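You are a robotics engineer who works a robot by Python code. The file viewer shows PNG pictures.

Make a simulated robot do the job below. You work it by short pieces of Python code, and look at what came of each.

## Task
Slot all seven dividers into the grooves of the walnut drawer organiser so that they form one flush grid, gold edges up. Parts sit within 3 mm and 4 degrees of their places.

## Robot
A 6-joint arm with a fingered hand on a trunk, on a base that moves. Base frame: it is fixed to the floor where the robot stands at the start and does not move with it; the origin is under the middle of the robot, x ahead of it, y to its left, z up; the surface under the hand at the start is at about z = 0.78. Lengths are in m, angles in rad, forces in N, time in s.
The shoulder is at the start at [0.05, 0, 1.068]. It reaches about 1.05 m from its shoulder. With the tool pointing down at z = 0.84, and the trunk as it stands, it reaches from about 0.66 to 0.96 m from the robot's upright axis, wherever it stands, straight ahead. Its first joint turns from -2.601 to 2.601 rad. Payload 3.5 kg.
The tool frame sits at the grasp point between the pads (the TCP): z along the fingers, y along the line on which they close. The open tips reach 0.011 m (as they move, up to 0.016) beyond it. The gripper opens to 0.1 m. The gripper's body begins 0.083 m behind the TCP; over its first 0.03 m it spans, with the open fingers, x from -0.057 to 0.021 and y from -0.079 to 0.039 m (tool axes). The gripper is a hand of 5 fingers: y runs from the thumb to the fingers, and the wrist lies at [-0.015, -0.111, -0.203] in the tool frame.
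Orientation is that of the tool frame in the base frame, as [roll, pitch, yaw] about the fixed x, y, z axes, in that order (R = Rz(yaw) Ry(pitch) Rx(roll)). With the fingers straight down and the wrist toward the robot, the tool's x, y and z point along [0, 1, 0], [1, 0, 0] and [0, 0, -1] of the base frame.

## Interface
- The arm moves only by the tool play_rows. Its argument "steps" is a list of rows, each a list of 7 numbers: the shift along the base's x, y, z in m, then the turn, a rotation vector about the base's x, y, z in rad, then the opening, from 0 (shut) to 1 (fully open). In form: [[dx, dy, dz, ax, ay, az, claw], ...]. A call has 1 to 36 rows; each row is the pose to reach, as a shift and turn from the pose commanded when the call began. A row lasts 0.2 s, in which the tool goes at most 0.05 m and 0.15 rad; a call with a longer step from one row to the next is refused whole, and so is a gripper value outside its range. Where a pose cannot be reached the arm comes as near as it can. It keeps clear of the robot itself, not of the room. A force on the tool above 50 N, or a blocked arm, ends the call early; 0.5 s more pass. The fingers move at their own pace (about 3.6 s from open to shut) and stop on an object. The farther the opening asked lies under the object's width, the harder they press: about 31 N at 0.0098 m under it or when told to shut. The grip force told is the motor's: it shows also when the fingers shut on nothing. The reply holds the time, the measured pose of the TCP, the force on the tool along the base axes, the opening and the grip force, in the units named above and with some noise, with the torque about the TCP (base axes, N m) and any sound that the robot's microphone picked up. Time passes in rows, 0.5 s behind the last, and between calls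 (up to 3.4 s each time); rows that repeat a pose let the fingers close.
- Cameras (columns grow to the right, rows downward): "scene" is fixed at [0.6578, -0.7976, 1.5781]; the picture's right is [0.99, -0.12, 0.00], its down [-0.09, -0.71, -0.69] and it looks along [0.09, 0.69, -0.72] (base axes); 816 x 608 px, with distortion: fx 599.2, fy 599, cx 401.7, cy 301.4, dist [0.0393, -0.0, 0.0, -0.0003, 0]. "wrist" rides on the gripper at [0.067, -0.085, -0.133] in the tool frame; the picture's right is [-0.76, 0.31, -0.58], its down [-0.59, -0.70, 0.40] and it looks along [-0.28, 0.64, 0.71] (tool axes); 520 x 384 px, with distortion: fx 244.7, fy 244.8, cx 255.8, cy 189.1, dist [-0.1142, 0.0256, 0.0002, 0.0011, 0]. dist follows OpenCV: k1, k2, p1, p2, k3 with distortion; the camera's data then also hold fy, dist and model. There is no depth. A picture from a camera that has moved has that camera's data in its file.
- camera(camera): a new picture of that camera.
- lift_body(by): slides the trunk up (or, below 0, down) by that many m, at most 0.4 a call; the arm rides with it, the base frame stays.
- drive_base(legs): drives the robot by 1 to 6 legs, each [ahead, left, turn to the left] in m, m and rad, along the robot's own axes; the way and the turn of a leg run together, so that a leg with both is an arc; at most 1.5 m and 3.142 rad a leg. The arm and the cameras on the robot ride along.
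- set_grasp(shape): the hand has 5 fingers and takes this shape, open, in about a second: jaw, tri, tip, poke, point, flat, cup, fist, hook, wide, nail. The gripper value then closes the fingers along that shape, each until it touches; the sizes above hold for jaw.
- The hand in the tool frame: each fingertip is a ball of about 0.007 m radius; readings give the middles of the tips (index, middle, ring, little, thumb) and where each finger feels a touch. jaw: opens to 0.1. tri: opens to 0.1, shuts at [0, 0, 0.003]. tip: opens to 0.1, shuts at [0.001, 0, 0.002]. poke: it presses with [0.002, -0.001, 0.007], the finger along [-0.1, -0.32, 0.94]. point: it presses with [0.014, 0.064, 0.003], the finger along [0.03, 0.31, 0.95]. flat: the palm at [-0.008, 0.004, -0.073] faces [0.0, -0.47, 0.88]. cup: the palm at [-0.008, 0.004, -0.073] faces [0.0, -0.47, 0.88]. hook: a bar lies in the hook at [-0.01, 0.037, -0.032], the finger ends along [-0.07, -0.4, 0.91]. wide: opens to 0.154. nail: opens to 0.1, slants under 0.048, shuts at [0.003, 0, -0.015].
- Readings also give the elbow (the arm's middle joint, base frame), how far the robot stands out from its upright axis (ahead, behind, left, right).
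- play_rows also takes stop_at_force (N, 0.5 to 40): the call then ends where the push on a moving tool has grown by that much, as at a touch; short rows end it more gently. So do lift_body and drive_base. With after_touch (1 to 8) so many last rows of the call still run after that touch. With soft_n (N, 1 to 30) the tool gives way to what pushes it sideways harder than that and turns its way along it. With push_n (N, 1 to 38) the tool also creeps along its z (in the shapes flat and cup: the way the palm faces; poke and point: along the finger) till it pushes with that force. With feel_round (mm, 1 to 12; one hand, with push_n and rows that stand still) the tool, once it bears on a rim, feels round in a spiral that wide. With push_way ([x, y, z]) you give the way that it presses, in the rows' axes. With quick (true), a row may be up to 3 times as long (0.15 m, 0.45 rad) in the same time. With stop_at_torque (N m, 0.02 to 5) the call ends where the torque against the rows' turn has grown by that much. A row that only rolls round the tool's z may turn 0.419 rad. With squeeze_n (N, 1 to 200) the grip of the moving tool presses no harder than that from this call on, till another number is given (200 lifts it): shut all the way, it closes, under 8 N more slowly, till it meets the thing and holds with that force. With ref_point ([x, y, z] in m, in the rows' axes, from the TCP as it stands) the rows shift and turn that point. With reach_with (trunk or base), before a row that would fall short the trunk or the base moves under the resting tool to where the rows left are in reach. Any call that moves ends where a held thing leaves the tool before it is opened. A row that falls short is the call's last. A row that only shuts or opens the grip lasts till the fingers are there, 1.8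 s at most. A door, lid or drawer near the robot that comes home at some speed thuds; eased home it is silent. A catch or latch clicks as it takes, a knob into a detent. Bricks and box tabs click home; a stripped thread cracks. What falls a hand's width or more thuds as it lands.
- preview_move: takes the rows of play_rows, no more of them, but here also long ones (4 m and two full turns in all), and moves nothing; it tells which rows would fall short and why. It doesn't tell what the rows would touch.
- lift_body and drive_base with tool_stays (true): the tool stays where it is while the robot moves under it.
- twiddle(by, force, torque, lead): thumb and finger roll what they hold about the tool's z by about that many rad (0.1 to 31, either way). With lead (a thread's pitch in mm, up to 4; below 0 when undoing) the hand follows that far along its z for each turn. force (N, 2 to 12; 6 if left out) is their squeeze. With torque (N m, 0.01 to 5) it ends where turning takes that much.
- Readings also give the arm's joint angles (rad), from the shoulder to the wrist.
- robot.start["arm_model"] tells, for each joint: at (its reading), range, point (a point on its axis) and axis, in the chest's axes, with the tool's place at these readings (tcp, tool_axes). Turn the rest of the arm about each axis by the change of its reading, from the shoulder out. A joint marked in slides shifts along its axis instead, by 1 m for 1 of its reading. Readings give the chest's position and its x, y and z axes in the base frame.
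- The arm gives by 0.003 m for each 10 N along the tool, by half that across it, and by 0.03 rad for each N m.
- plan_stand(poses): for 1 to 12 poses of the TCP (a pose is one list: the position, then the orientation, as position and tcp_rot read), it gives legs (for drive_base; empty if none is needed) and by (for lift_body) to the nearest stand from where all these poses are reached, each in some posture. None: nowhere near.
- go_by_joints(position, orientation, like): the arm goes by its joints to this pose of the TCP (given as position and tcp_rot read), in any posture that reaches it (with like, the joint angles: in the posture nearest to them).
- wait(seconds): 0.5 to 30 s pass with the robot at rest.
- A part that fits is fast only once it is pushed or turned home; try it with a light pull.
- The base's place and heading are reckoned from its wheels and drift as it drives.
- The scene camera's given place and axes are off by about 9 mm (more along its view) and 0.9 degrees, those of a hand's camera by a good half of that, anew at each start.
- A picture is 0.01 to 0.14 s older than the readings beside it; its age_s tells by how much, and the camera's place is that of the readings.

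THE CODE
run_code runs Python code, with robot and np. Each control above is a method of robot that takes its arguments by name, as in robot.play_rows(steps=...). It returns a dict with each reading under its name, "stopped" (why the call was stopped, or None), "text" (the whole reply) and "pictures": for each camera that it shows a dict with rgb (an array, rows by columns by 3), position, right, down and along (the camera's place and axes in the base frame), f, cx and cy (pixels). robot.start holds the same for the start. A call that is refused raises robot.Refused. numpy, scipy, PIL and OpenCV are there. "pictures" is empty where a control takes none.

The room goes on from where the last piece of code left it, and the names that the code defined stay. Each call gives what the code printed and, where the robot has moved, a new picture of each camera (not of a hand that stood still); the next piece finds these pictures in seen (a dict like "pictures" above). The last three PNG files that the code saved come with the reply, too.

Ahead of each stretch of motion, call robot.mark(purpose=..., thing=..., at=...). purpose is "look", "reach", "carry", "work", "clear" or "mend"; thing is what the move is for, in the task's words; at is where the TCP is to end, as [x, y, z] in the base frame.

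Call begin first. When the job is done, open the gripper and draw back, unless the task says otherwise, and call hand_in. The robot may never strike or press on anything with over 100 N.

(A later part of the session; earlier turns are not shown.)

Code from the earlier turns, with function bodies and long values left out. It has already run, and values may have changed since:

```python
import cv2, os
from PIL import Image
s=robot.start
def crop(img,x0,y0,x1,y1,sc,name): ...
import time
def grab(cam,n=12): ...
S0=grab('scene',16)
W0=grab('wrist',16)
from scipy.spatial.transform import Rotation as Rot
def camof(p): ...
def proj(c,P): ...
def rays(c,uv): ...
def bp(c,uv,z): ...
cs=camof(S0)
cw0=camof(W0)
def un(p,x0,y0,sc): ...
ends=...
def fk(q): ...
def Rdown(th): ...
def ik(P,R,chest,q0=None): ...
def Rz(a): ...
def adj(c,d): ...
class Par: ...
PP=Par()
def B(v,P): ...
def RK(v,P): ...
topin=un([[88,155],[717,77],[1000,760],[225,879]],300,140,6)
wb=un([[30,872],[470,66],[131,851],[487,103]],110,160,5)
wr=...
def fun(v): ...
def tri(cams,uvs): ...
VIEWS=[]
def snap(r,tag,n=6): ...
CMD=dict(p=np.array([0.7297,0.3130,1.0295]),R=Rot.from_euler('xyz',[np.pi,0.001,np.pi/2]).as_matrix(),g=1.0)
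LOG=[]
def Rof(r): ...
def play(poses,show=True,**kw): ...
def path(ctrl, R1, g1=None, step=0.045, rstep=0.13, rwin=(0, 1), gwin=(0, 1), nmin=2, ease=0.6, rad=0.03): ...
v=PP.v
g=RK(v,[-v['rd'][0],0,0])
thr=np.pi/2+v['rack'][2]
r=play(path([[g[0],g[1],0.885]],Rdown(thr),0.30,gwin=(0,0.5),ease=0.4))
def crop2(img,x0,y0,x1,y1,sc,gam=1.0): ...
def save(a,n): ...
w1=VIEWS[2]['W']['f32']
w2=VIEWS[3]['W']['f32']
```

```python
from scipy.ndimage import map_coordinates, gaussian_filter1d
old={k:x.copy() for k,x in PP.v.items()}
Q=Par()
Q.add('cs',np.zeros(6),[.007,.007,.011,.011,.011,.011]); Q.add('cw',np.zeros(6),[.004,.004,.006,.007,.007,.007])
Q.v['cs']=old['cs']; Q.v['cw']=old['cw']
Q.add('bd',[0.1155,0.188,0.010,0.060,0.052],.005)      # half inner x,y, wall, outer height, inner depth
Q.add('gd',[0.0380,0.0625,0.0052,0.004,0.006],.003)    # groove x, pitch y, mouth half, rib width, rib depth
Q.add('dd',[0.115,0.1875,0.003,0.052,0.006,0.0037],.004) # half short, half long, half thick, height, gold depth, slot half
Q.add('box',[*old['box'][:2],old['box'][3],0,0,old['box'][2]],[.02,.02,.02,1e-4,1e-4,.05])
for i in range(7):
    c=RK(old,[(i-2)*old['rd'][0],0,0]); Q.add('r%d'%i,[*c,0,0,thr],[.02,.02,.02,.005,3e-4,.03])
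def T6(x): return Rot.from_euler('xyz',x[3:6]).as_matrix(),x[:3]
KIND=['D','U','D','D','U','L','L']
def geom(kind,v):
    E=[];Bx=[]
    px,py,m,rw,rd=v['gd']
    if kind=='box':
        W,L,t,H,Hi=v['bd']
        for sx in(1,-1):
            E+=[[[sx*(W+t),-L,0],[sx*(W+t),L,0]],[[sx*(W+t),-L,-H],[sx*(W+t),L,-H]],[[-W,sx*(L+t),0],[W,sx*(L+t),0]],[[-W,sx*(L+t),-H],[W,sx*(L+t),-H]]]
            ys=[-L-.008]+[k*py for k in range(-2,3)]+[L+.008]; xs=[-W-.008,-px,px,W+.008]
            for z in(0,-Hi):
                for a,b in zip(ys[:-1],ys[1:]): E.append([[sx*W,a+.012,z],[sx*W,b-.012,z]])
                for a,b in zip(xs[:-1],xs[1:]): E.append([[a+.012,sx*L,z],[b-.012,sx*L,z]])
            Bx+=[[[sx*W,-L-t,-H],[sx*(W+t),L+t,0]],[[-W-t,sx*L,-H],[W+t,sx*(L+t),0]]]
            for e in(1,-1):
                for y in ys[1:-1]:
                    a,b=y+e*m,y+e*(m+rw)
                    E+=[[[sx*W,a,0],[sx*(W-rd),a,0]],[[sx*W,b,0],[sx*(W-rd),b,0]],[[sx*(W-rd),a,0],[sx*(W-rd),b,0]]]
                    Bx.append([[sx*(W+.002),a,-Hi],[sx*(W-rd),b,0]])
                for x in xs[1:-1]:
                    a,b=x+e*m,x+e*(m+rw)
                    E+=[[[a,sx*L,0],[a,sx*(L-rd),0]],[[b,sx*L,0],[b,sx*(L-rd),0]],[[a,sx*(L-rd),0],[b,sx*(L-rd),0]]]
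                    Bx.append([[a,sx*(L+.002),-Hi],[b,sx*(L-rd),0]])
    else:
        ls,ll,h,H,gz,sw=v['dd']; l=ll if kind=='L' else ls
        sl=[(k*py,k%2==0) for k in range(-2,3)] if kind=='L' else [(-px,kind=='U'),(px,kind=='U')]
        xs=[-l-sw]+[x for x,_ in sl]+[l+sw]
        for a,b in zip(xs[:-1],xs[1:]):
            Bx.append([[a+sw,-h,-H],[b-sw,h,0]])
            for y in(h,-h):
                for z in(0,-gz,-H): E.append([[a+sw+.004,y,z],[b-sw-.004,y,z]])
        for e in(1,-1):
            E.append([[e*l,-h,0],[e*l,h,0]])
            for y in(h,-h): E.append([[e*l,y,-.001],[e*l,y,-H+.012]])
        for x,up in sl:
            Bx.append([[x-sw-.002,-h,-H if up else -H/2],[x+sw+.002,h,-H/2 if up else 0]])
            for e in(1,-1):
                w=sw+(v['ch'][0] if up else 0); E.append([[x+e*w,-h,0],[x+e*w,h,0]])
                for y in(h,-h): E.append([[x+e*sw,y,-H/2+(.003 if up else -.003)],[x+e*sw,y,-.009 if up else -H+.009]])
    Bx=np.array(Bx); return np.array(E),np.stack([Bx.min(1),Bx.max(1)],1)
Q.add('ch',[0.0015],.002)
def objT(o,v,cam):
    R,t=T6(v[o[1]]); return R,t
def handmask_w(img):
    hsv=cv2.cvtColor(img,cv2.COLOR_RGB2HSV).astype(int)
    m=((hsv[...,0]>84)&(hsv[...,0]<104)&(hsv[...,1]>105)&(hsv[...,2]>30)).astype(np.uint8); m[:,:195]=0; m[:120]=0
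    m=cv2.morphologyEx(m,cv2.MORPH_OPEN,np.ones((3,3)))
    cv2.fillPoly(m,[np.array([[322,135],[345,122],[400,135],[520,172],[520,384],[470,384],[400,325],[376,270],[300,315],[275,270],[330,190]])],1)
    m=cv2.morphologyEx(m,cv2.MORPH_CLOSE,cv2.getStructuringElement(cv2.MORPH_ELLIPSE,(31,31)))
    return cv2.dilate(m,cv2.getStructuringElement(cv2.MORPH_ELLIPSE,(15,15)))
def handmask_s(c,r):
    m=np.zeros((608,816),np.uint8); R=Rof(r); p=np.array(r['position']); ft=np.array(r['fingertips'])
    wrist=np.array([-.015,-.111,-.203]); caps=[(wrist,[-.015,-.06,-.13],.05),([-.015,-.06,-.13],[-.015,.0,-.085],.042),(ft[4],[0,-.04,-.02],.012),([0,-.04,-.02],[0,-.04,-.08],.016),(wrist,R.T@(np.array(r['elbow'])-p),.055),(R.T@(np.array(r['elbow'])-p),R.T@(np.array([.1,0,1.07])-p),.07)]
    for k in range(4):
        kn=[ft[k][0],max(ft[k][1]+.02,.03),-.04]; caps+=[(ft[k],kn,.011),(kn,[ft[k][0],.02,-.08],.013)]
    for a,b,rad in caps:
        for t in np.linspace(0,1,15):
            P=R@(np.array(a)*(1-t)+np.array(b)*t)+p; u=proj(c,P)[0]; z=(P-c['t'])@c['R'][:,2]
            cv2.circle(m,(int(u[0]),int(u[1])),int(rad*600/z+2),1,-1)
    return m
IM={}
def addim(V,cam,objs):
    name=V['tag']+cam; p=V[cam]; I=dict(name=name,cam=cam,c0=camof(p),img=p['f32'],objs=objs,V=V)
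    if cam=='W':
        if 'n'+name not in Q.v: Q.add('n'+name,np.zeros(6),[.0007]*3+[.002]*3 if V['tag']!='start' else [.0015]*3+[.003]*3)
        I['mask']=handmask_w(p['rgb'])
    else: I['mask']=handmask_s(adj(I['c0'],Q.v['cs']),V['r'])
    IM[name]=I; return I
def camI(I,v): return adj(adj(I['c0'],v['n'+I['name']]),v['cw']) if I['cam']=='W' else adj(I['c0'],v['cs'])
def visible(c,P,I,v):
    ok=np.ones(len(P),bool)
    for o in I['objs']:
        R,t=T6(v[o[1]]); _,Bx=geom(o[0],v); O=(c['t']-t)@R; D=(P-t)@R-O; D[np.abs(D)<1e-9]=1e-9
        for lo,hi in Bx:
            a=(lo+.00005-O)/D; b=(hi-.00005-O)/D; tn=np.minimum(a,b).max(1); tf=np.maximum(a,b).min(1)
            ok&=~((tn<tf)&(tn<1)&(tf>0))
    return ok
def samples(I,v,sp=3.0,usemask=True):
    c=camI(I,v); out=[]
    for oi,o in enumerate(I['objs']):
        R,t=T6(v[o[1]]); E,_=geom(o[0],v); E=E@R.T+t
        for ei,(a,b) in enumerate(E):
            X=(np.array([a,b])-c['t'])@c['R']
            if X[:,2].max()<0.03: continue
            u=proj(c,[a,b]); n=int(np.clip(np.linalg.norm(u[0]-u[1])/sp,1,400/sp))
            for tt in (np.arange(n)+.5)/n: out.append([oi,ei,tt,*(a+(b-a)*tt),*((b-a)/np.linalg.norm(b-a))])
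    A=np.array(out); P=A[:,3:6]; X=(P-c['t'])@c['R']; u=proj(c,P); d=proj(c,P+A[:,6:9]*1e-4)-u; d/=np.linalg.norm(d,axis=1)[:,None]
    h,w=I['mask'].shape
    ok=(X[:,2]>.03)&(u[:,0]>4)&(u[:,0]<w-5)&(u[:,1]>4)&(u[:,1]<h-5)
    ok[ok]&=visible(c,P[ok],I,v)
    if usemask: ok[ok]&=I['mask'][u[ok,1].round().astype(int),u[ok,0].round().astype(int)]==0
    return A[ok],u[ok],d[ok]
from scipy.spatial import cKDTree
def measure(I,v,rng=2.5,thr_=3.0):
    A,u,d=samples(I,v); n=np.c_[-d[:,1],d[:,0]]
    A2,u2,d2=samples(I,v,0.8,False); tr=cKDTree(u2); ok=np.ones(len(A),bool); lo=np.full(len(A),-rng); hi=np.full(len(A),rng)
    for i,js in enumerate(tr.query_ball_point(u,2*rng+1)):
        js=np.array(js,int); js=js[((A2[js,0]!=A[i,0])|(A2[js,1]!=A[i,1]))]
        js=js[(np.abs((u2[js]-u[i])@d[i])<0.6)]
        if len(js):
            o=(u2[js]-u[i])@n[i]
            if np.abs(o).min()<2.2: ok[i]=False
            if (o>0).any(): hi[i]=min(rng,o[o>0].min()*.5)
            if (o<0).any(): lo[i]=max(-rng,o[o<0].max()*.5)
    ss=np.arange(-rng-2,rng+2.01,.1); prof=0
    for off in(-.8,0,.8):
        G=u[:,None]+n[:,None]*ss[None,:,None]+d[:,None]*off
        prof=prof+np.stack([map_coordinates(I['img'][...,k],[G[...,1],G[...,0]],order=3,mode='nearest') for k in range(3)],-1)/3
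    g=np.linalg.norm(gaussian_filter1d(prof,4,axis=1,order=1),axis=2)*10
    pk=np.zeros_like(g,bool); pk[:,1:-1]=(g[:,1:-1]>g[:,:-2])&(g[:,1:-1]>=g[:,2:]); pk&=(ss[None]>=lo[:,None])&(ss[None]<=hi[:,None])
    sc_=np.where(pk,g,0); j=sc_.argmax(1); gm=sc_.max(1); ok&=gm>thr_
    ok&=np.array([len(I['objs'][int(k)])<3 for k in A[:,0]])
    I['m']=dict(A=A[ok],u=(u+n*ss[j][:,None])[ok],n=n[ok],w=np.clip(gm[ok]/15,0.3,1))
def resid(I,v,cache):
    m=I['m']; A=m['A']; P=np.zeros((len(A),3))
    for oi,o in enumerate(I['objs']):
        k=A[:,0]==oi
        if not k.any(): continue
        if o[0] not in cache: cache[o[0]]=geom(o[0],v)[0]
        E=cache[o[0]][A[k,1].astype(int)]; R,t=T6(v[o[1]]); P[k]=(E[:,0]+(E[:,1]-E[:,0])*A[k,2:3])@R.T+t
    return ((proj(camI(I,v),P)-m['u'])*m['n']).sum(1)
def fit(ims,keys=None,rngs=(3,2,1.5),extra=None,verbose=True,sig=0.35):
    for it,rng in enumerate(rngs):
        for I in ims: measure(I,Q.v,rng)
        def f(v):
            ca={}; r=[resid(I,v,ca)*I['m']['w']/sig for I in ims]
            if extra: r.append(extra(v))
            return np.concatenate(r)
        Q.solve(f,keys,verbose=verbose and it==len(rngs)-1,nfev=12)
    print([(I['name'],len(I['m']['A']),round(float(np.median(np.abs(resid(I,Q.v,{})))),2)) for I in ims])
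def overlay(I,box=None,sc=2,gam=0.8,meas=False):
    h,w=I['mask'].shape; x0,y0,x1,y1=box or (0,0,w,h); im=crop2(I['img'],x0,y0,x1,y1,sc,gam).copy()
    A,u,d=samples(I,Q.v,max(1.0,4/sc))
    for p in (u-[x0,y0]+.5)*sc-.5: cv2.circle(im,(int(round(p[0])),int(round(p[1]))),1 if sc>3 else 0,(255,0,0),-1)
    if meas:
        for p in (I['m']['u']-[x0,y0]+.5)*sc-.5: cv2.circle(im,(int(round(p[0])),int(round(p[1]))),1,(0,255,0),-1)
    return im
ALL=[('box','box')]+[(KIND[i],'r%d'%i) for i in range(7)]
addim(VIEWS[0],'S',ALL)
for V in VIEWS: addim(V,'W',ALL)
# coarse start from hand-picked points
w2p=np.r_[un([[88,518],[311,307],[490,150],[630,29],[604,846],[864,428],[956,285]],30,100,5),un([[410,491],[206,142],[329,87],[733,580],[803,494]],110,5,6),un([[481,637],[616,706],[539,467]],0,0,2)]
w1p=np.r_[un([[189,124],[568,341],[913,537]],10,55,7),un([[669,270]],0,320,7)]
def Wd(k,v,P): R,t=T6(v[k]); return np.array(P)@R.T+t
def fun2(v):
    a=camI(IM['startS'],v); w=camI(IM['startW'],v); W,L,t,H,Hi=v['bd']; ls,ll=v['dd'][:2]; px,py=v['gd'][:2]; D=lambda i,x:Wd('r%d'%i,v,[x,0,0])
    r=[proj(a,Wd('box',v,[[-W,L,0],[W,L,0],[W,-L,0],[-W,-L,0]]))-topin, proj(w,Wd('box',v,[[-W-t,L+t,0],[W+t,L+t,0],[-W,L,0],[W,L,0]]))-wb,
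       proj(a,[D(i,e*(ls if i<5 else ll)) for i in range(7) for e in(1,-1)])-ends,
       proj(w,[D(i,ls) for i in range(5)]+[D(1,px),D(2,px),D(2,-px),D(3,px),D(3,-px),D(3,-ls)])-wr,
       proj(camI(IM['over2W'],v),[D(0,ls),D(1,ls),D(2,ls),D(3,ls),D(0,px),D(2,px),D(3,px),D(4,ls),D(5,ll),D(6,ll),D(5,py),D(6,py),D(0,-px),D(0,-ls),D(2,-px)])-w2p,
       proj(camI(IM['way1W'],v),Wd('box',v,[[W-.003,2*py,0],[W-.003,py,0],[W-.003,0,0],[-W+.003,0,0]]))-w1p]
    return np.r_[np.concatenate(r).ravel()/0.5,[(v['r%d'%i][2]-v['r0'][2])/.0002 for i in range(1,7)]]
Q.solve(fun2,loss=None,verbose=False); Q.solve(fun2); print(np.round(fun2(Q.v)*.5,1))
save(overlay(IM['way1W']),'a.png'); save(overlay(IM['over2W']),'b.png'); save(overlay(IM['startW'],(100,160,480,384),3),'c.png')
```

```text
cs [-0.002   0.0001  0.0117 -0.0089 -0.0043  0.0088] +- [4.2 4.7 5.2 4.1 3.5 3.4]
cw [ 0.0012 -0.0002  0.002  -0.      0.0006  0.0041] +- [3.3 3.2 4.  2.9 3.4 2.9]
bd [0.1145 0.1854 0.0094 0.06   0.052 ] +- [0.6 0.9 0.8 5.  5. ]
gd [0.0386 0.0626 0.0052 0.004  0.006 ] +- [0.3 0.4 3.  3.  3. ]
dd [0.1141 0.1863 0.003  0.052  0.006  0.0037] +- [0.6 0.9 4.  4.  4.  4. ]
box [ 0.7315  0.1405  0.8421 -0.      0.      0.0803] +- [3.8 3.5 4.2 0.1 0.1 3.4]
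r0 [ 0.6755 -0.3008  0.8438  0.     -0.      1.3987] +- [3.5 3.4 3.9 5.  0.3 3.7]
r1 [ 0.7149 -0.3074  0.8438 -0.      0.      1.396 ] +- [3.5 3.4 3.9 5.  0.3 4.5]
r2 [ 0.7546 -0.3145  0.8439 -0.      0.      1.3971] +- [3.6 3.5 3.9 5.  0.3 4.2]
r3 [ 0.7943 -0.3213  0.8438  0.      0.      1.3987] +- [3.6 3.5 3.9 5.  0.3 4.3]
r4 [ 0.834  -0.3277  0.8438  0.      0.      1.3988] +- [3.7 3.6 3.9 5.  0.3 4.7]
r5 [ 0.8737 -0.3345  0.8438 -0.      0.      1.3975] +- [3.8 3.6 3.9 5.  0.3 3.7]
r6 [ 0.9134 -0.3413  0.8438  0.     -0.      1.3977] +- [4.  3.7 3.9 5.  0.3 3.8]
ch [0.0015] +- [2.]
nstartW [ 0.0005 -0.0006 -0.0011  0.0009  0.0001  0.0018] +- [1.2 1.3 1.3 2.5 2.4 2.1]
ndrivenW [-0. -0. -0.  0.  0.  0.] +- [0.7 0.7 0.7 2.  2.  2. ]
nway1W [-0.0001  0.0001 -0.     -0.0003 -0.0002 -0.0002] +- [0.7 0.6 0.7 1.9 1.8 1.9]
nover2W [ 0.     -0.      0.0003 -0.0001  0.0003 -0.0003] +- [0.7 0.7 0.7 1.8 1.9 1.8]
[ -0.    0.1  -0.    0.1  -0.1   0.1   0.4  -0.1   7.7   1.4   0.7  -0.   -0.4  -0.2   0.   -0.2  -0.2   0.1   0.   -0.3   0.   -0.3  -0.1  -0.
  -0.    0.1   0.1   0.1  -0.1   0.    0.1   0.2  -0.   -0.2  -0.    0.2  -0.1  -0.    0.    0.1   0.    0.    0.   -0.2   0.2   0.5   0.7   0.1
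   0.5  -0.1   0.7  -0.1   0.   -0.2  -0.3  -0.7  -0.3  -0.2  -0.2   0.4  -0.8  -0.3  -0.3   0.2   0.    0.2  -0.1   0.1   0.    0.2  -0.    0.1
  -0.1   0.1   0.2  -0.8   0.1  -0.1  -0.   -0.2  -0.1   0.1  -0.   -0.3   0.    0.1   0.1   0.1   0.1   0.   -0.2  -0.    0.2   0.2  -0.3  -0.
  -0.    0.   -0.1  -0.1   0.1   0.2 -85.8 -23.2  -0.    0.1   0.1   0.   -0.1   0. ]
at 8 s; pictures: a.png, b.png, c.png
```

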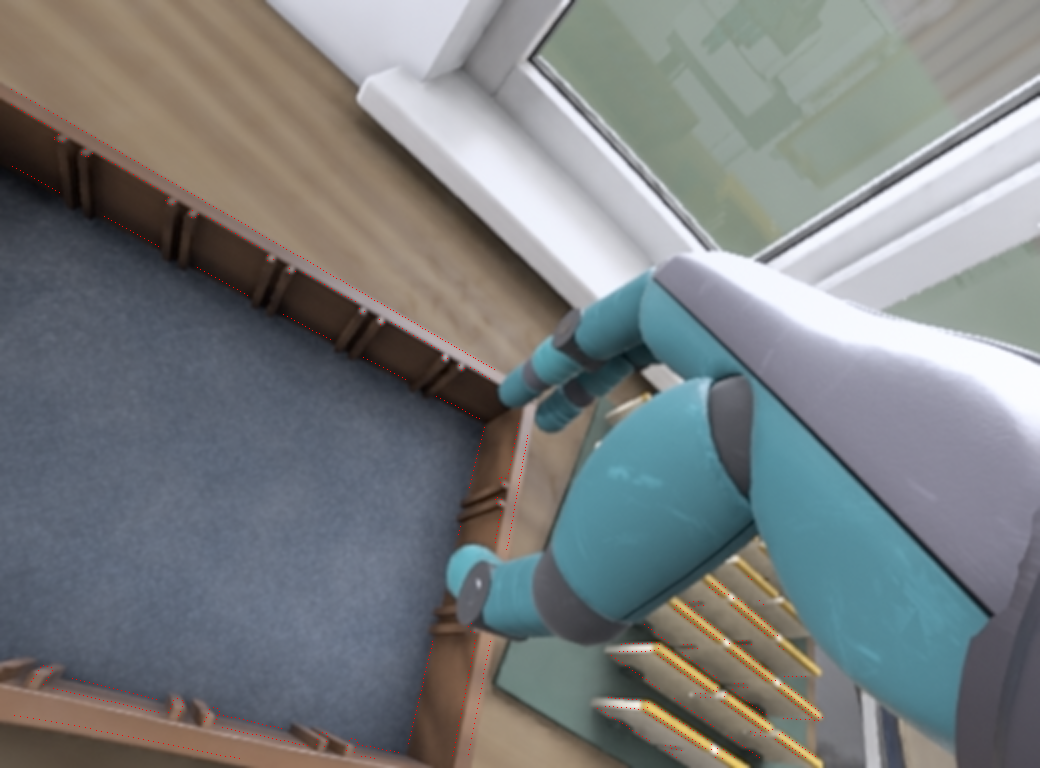

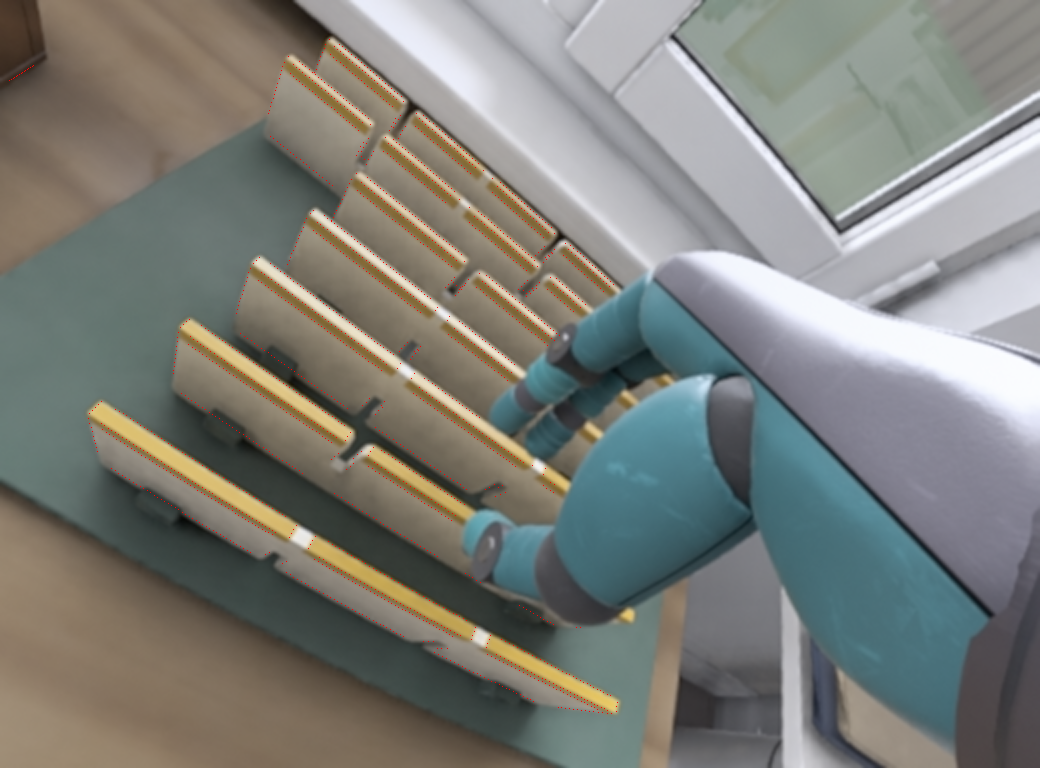

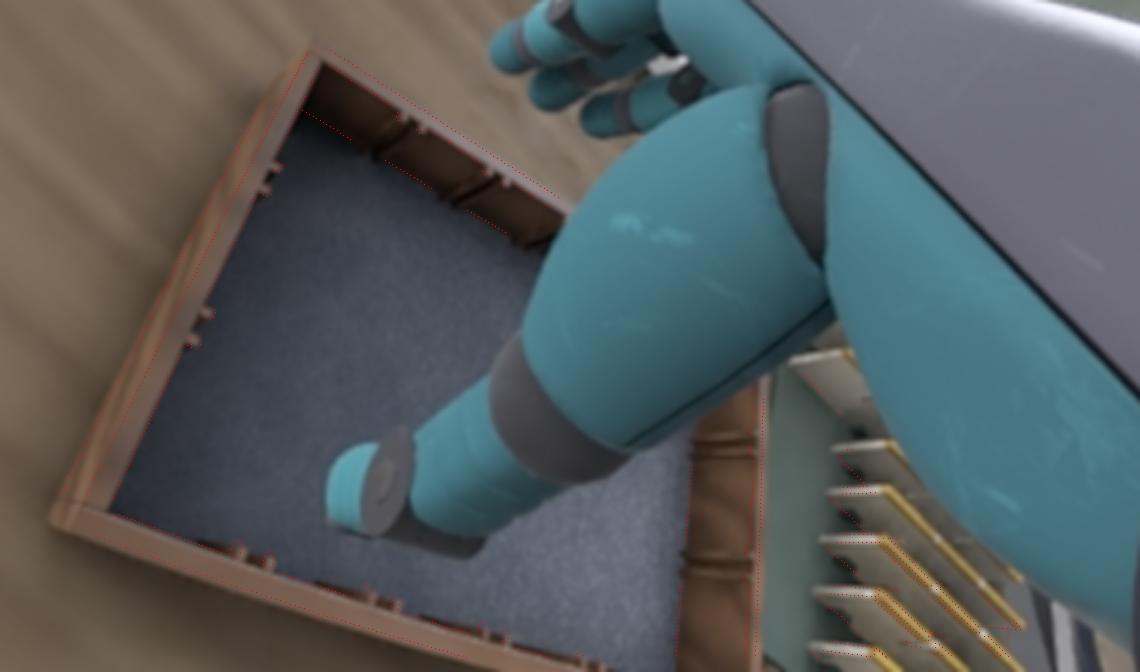

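```python
_geom=geom
Q.add('rz',[0.0],.003)
def geom(kind,v):
    E,Bx=_geom(kind,v)
    if kind=='box':
        k=np.linalg.norm(E[:,0]-E[:,1],axis=1)<0.012; E[k,:,2]+=v['rz'][0]
        k=(Bx[:,1,:2]-Bx[:,0,:2]).max(1)<0.02; Bx[k,1,2]+=v['rz'][0]
    return E,Bx
def ex(v): return np.array([(v['r%d'%i][2]-v['r0'][2])/.0001 for i in range(1,7)])
t=time.time(); fit(list(IM.values()),extra=ex,rngs=(2.5,2,1.5)); print(time.time()-t)
save(np.vstack([overlay(IM['way1W'],(10,55,170,165),7,.6),overlay(IM['way1W'],(0,320,160,384),7,.6)]),'a.png')
save(overlay(IM['over2W'],(30,100,270,310),5),'b.png'); save(overlay(IM['startS'],(300,140,480,320),6),'c.png')
```

```text
cs [-0.      0.0023  0.0134 -0.0058 -0.007   0.0104] +- [3.5 3.5 3.7 0.6 1.3 1.4]
cw [ 0.0011 -0.0001  0.0012 -0.0001  0.0019  0.0048] +- [3.3 3.1 3.8 1.5 1.4 1.7]
bd [0.1143 0.1863 0.0099 0.0615 0.0557] +- [0.2 0.3 0.  0.2 0.2]
gd [0.0381 0.0621 0.0045 0.0037 0.0051] +- [0.1 0.1 0.1 0.1 0.1]
dd [0.1136 0.1857 0.0028 0.0563 0.0066 0.0029] +- [0.2 0.4 0.  0.2 0.  0.1]
box [ 0.7299  0.1403  0.845  -0.      0.      0.0795] +- [3.5 3.3 3.7 0.1 0.1 1.8]
r0 [ 0.6749 -0.2999  0.8454  0.0013 -0.      1.3973] +- [3.3 3.3 3.7 1.1 0.3 1.8]
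r1 [ 0.7144 -0.3069  0.8454  0.0004 -0.      1.3977] +- [3.4 3.3 3.7 1.5 0.3 1.8]
r2 [ 0.7539 -0.3137  0.8454 -0.0021  0.      1.3976] +- [3.4 3.4 3.7 1.8 0.3 1.9]
r3 [ 0.7934 -0.3204  0.8454 -0.0035 -0.      1.3983] +- [3.4 3.4 3.7 2.4 0.3 1.9]
r4 [ 0.833  -0.3273  0.8454 -0.0061  0.      1.3983] +- [3.5 3.4 3.7 2.1 0.3 1.9]
r5 [ 0.8725 -0.3341  0.8454 -0.0064  0.      1.3982] +- [3.5 3.5 3.7 1.9 0.3 1.8]
r6 [ 0.912  -0.341   0.8454 -0.0075  0.      1.3981] +- [3.6 3.5 3.7 1.9 0.3 1.8]
ch [0.0012] +- [0.1]
nstartW [ 0.0001 -0.0003 -0.0002  0.0012 -0.0005  0.001 ] +- [0.6 0.7 0.6 1.4 1.3 1.2]
ndrivenW [ 0.0001  0.0001 -0.0001 -0.001   0.0003 -0.0003] +- [0.5 0.6 0.5 1.3 1.2 1.2]
nway1W [-0.     -0.0001 -0.0004  0.0004  0.0002 -0.0007] +- [0.4 0.4 0.4 1.2 1.2 1.1]
nover2W [-0.0001  0.0001  0.0005  0.     -0.0002  0.0009] +- [0.5 0.6 0.6 1.2 1.2 1.1]
rz [0.0001] +- [0.1]
[('startS', 967, 0.11), ('startW', 406, 0.19), ('drivenW', 362, 0.16), ('way1W', 661, 0.1), ('over2W', 1274, 0.08)]
11.774842023849487
at 8 s; pictures: a.png, b.png, c.png
```

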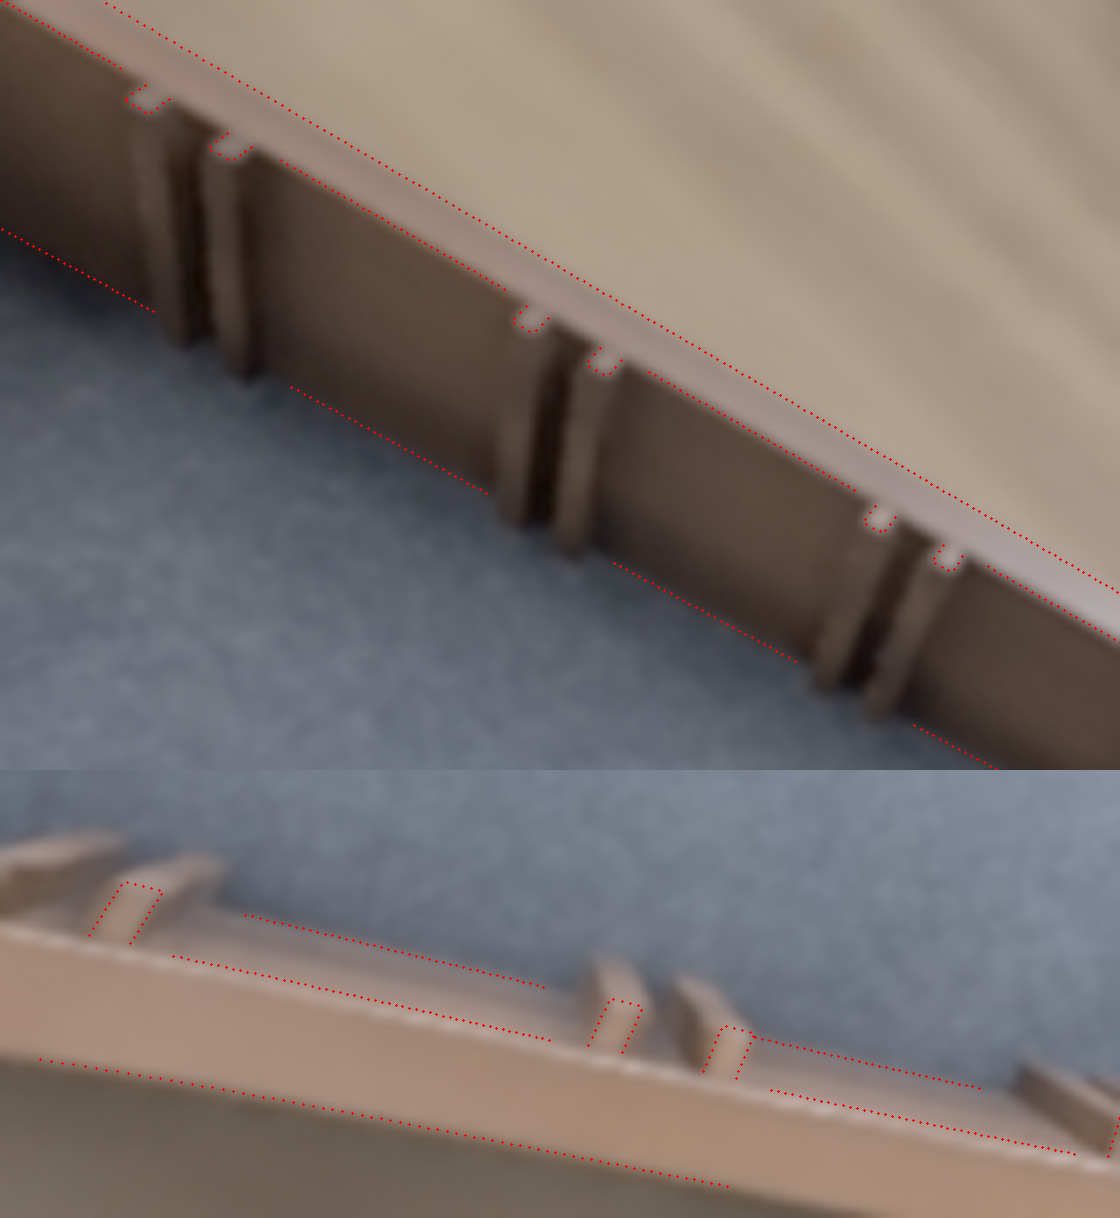

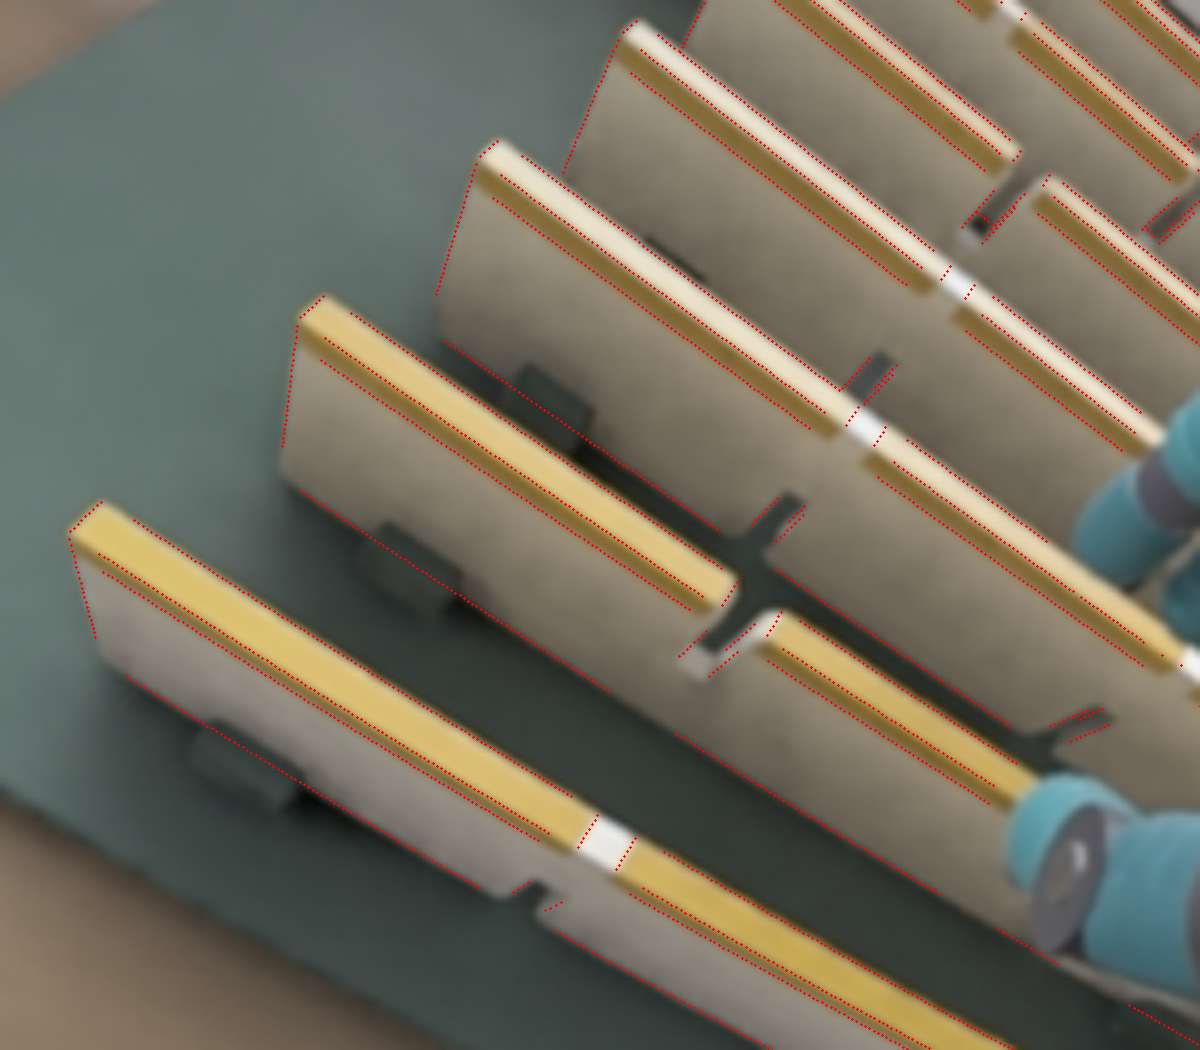

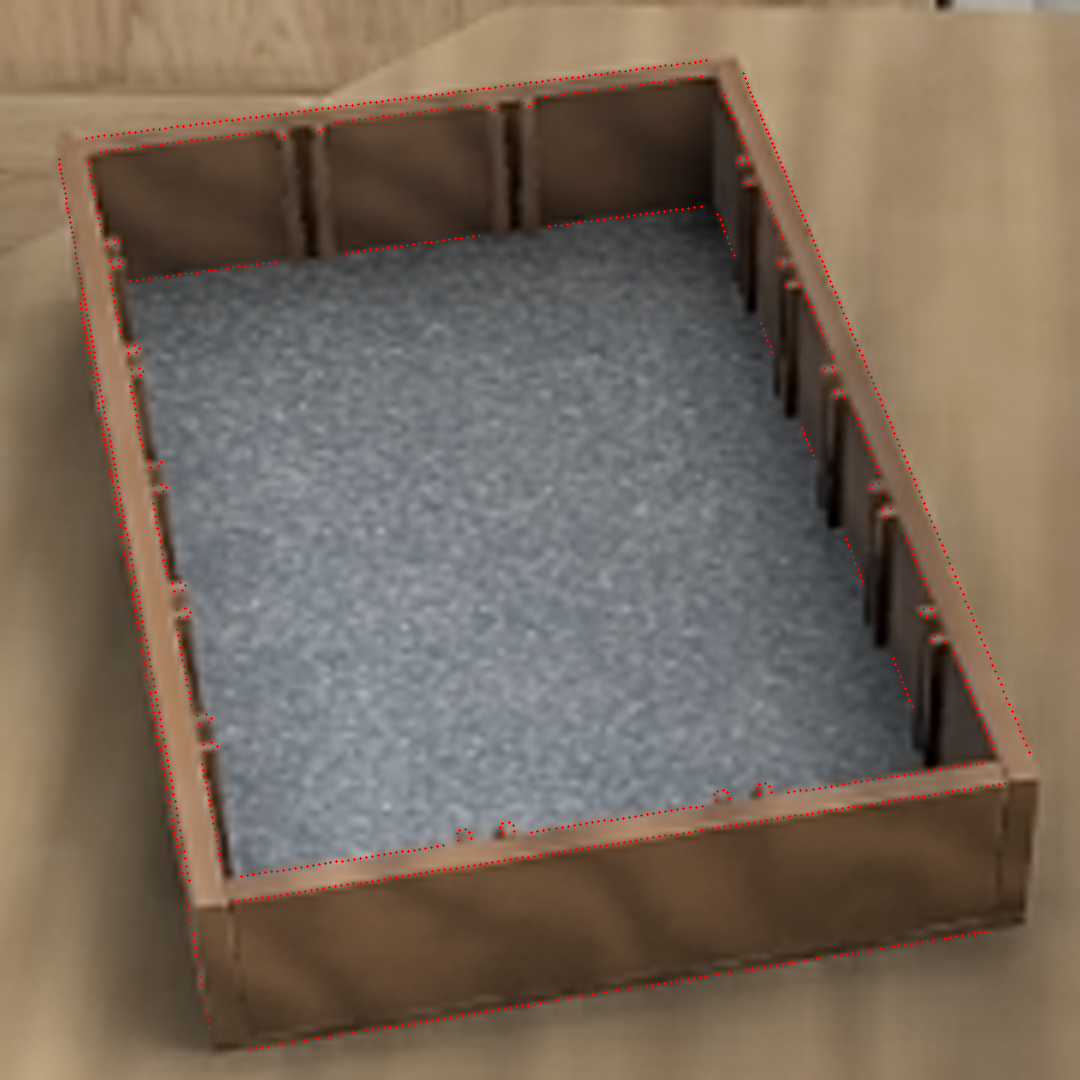

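```python
# nominal mount of the wrist camera, averaged
def mount():
    ts=[];rs=[]
    for V in VIEWS:
        c=camof(V['W']); Rt=Rof(V['r']); ts.append(Rt.T@(c['t']-V['r']['position'])); rs.append(Rt.T@c['R'])
    return Rot.from_matrix(rs).mean().as_matrix(),np.mean(ts,0),np.array(ts)
MR,Mt,ts=mount(); print(ts,MR.T)
def camtool(v): c=dict(cw0); c['R']=MR; c['t']=Mt; return adj(c,v['cw'])
def toolT(I,v):
    c=adj(I['c0'],v['n'+I['name']]); R=c['R']@MR.T; return R,c['t']-R@Mt
ct=camtool(Q.v)
for uv in([228.5,319],[239.5,291.5],[245.0,271.2]):
    d=rays(ct,uv)[0]; print([ct['t']+d*(x-ct['t'][0])/d[0] for x in(0.007,0.009,0.011)])
def balls(img,c,P,box,sc,rad=.007):
    im=crop2(img,*box,sc,.8).copy(); u=(proj(c,P)-box[:2]+.5)*sc-.5
    for p,X in zip(u,P): cv2.circle(im,(int(p[0]),int(p[1])),int(rad*c['K'][0,0]/np.linalg.norm(X-c['t'])*sc),(255,0,0),1)
    return im
save(np.hstack([balls(V['W']['f32'],ct,np.array(V['r']['fingertips'])[[0,1,4]],(200,160,300,345),5) for V in VIEWS[1:4]]),'a.png')
a=adj(cs,Q.v['cs']); o=[]
for V,b in zip(VIEWS[:3],[(295,40,385,100),(325,40,415,100),(340,155,430,215)]):
    R,t=toolT(IM[V['tag']+'W'],Q.v); o.append(balls(V['S']['f32'],a,np.array(V['r']['fingertips'])@R.T+t,b,7))
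save(np.vstack(o),'b.png')
```

```text
[[ 0.0659 -0.0861 -0.1334]
 [ 0.0667 -0.0857 -0.1354]
 [ 0.0661 -0.0858 -0.134 ]
 [ 0.0661 -0.085  -0.1345]] [[-0.7572  0.3059 -0.5771]
 [-0.5882 -0.7034  0.3991]
 [-0.2839  0.6416  0.7126]]
[array([ 0.007 , -0.0598, -0.0222]), array([ 0.009 , -0.0606, -0.0261]), array([ 0.011 , -0.0615, -0.0299])]
[array([ 0.007 , -0.0459, -0.0233]), array([ 0.009 , -0.0473, -0.0271]), array([ 0.011 , -0.0486, -0.0309])]
[array([ 0.007 , -0.0342, -0.0213]), array([ 0.009 , -0.036 , -0.0252]), array([ 0.011 , -0.0377, -0.0291])]
at 8 s; pictures: a.png, b.png
```

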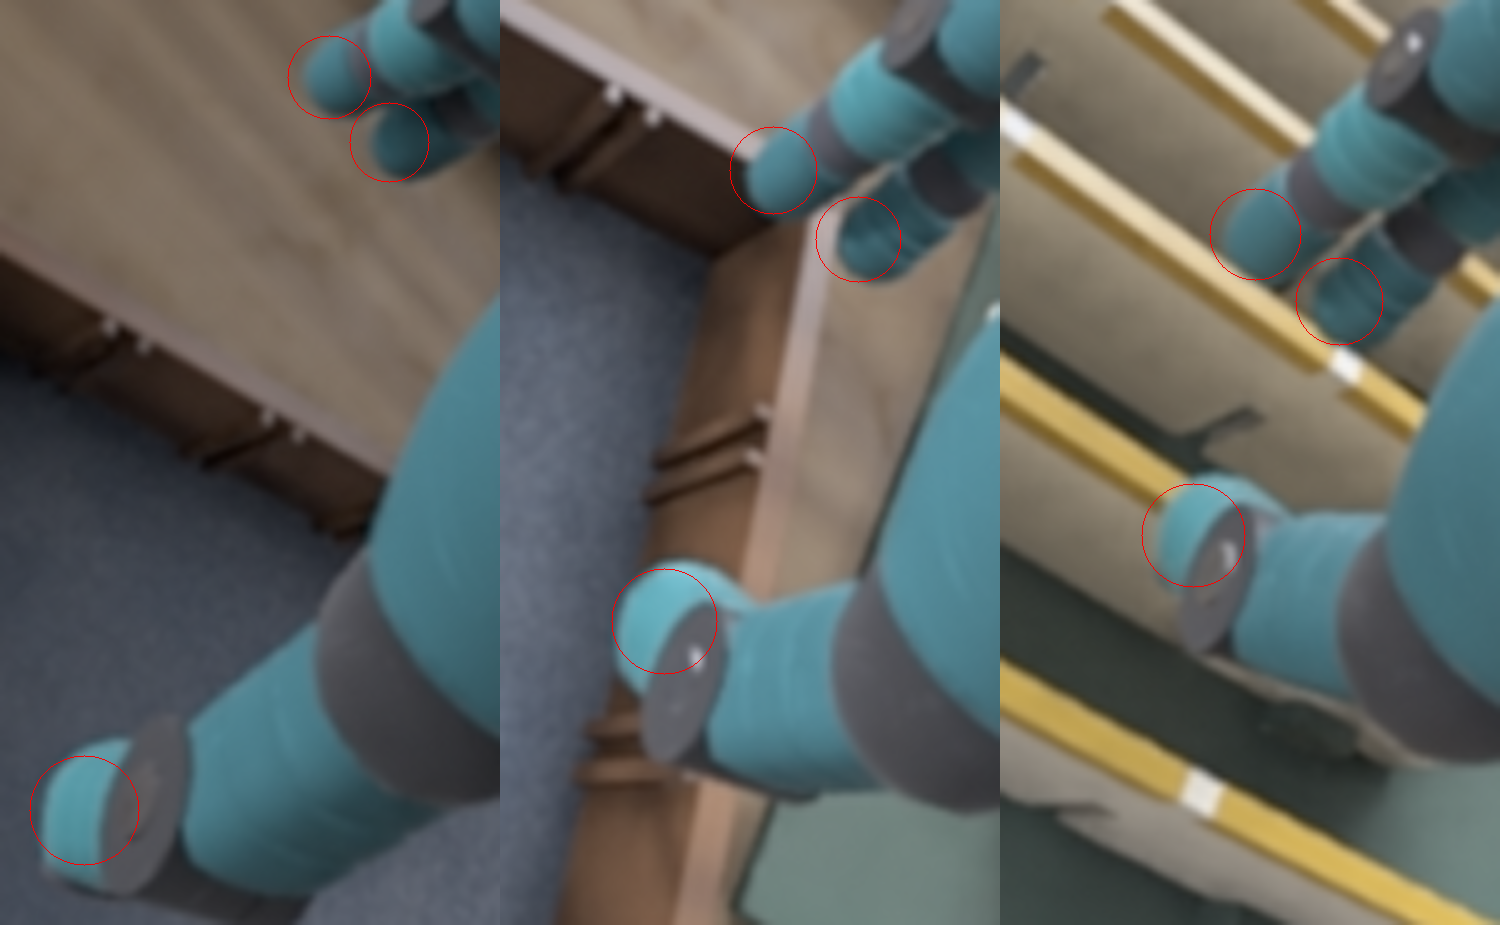

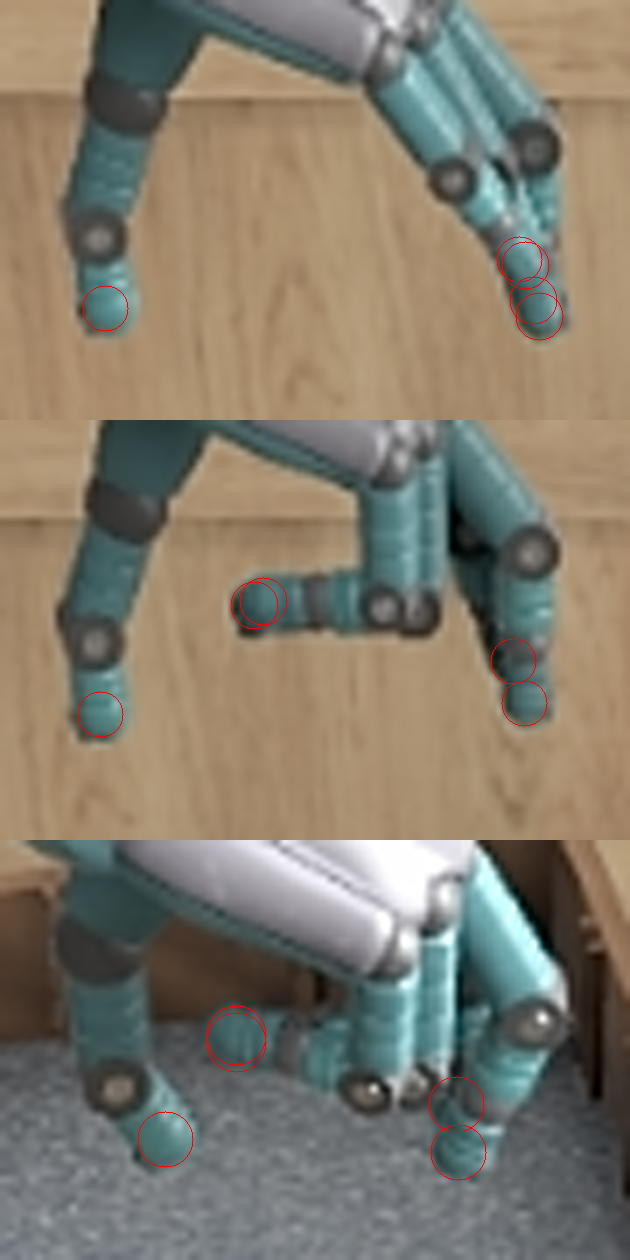

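```python
x=Q.v['r1']; gp=np.array([x[0],x[1],0.835])
robot.mark(purpose="reach",thing="first short divider (slots up)",at=list(gp))
Rg=Rot.from_rotvec([-0.002,0.003,-0.004]).as_matrix()@Rdown(x[5])
r=play(path([gp],Rg,0.22,step=0.015,gwin=(0,0.5)))
r=play([(gp,Rg,0.0)]*3)
V=snap(r,'grip1'); save(crop2(V['W']['f32'],30,80,350,384,4),'a.png')
```

```text
time_s: 9.4 | position: [0.7148, -0.3081, 0.8352] | tcp_rot: [-3.141, -0.001, 1.392] | ft_force: [0.4, -0.7, 0.0] | torque: [0.02, -0.01, 0.0] | finger_gap: 0.0221 | gripper_force: 0.2 | fingertips: [[0.0081, 0.0187, 0.0034], [-0.0092, 0.018, 0.0033], [-0.0226, -0.0169, -0.041], [-0.0327, -0.0163, -0.0495], [0.0002, -0.0186, 0.0032]]
   meas-cmd [ 0.4 -1.2  0.2  3.1 -2.6 -1.7]
time_s: 11.9 | position: [0.7148, -0.3081, 0.8353] | tcp_rot: [-3.141, -0.001, 1.392] | ft_force: [0.5, -0.6, -0.1] | mean force: [0.05, -0.12, 0.07] | torque: [-0.01, -0.03, -0.03] | finger_gap: 0.0002 | gripper_force: 31.3 | fingertips: [[0.0091, 0.0065, 0.0019], [-0.009, 0.006, 0.0044], [-0.0232, -0.0202, -0.0515], [-0.031, -0.0179, -0.06], [-0.0002, -0.0066, 0.0031]] | touch: [[0.0083, 0.0014, 0.0019], [-0.0096, 0.002, 0.0042], -, -, [-0.0003, -0.003, 0.0035]]
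   meas-cmd [ 0.4 -1.2  0.3  3.1 -2.6 -1.7]
at 12 s; pictures: scene, wrist, a.png
```

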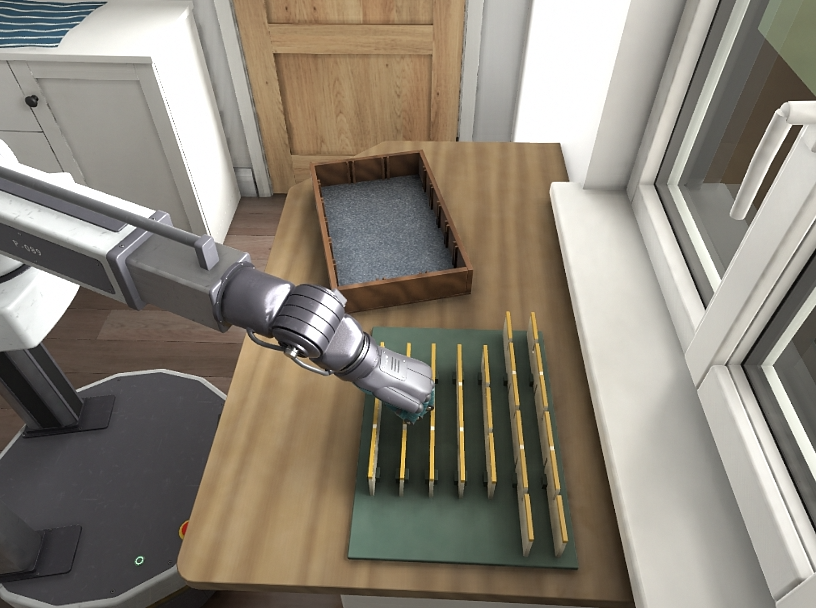

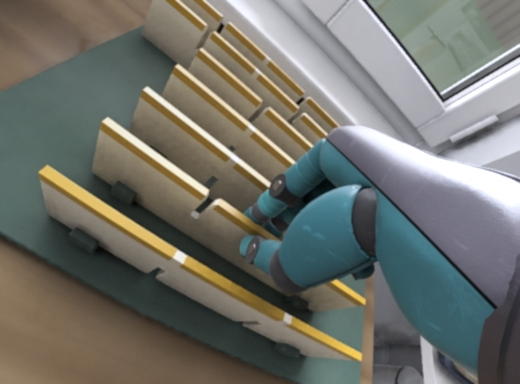

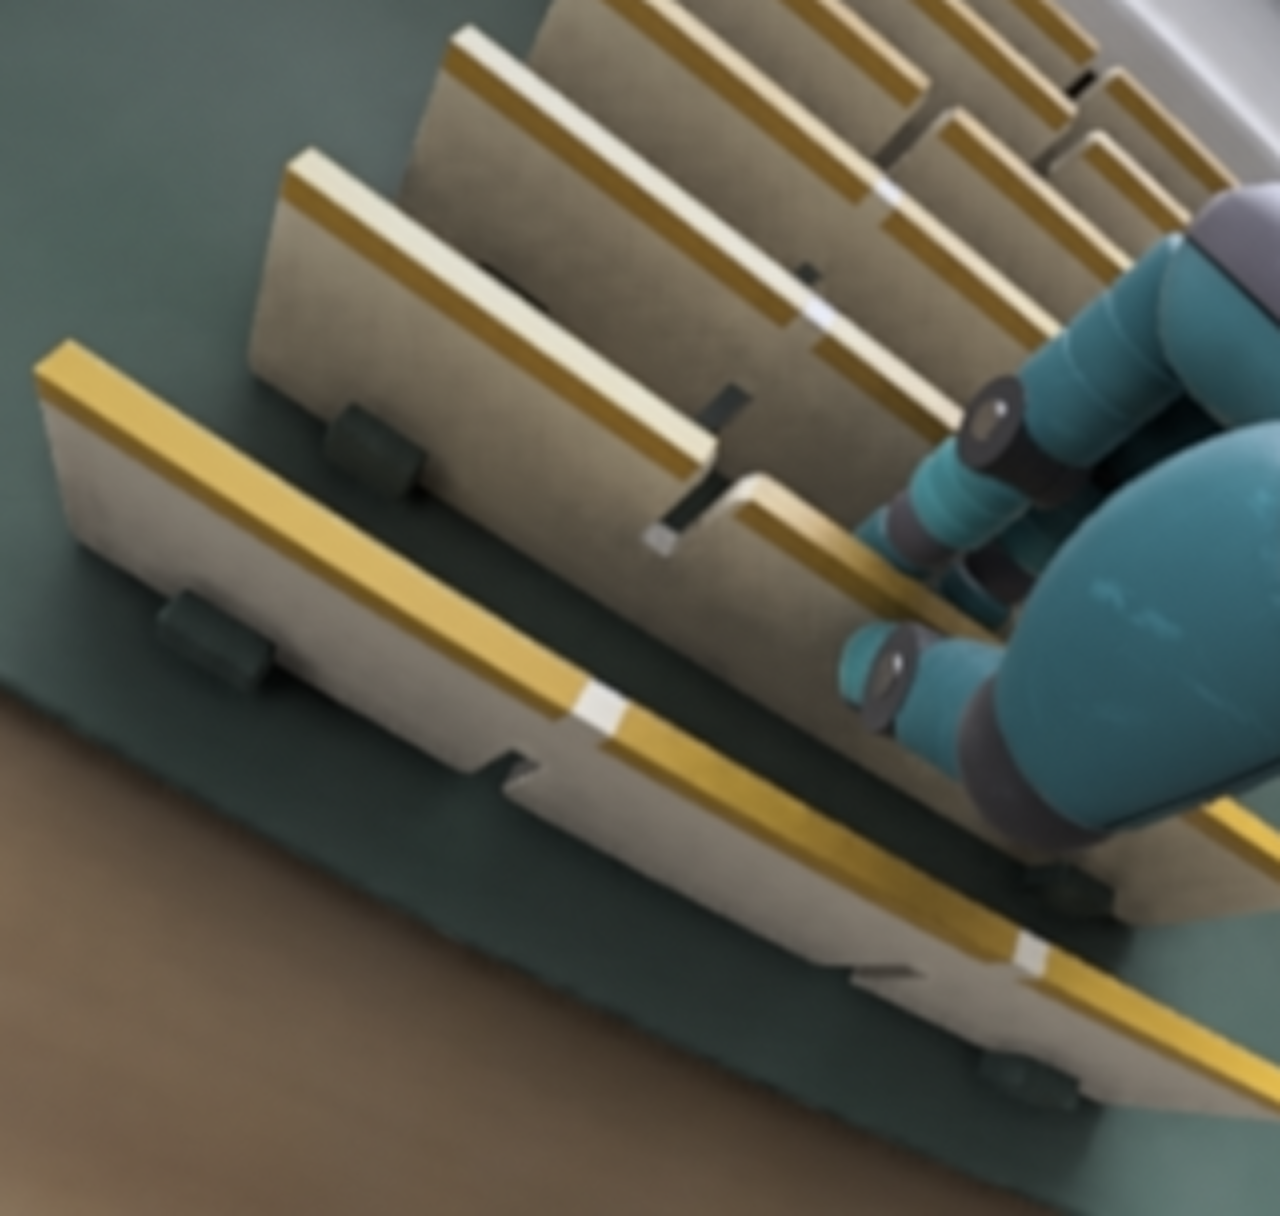

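```python
def X6(R,t): return np.r_[t,Rot.from_matrix(R).as_euler('xyz')]
HS=[.02,.02,.02,.2,.1,.1]
def inhand(tag):
    R,t=toolT(IM[tag+'W'],Q.v); Rd,td=T6(Q.v['h'+tag]); return R.T@Rd,R.T@(td-t)
F=np.diag([1,-1,-1.])
def showhand(tag):
    Rh,th=inhand(tag); print('in hand',tag,np.round(th*1000,1),'mrad',np.round(Rot.from_matrix(F@Rh).as_rotvec()*1000,1))
STATIC=[o for o in ALL if o[1]!='r1']
Q.add('hgrip1',Q.v['r1'],HS)
I=addim(V,'W',STATIC+[('U','hgrip1')]); J=addim(V,'S',STATIC+[('U','hgrip1')])
fit([I,J],['hgrip1','ngrip1W']); showhand('grip1'); print(Q.v['hgrip1']-Q.v['r1'])
def slot_short(k,v=None):
    v=v or Q.v; R,t=T6(v['box']); return R,t+R@[0,k*v['gd'][1],0]
Rb,tb=slot_short(1)
robot.mark(purpose="carry",thing="first short divider (slots up)",at=[tb[0],tb[1],0.835])
r=play(path([CMD['p']+[0,0,0.078]],CMD['R'],step=0.022))
V=snap(r,'lift1')
def track(V,prev,kind,rngs=(4,2.5,1.5),use='WS',verbose=True):
    tag=V['tag']; objs=STATIC+[(kind,'h'+tag)]
    I=addim(V,'W',objs); J=addim(V,'S',[(o[0],o[1],'occ') for o in STATIC]+[objs[-1]])
    R,t=toolT(I,Q.v); Rh,th=inhand(prev); Q.add('h'+tag,X6(R@Rh,R@th+t),HS)
    fit([K for K in(I,J) if K['cam'] in use],['h'+tag,'n'+tag+'W'],rngs=rngs,verbose=verbose); showhand(tag); return I,J
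I,J=track(V,'grip1','U')
save(overlay(I,(30,80,400,384),3),'a.png')
```

```text
hgrip1 [ 0.7159 -0.3072  0.8458  0.0381  0.0029  1.3974] +- [0.1 0.1 0.1 1.1 1.2 0.7]
ngrip1W [ 0.0015  0.0003 -0.0004 -0.0003  0.0017  0.0006] +- [0.1 0.1 0.  0.3 0.4 0.2]
[('grip1W', 1343, 0.1), ('grip1S', 863, 0.1)]
in hand grip1 [  1.5   0.4 -11. ] mrad [39.6  5.2  4.4]
[ 0.0015 -0.0004  0.0004  0.0377  0.0029 -0.0002]
time_s: 13.5 | position: [0.7137, -0.3069, 0.9142] | tcp_rot: [-3.141, -0.001, 1.392] | ft_force: [0.0, -0.3, -0.1] | torque: [0.04, -0.06, 0.01] | finger_gap: 0.0002 | gripper_force: 31.5 | fingertips: [[0.0091, 0.0065, 0.0019], [-0.009, 0.006, 0.0044], [-0.023, -0.0185, -0.0548], [-0.0317, -0.0169, -0.0616], [-0.0002, -0.0066, 0.0031]] | touch: [[0.0084, 0.0016, 0.002], [-0.0084, 0.0022, 0.0039], -, -, [-0.0005, -0.0031, 0.0027]]
   meas-cmd [-0.7 -0.   1.2  3.1 -2.6 -1.7]
hlift1 [ 0.7152 -0.3071  0.9242  0.0298  0.0054  1.4062] +- [0.1 0.1 0.1 1.1 1.2 0.7]
nlift1W [ 0.0006  0.0019  0.0017 -0.0018 -0.0015  0.    ] +- [0.1 0.1 0.1 0.4 0.4 0.3]
[('lift1W', 1023, 0.1), ('lift1S', 23, 0.1)]
in hand lift1 [  1.5   0.  -11.1] mrad [31.   7.4 12.8]
at 14 s; pictures: scene, wrist, a.png
```

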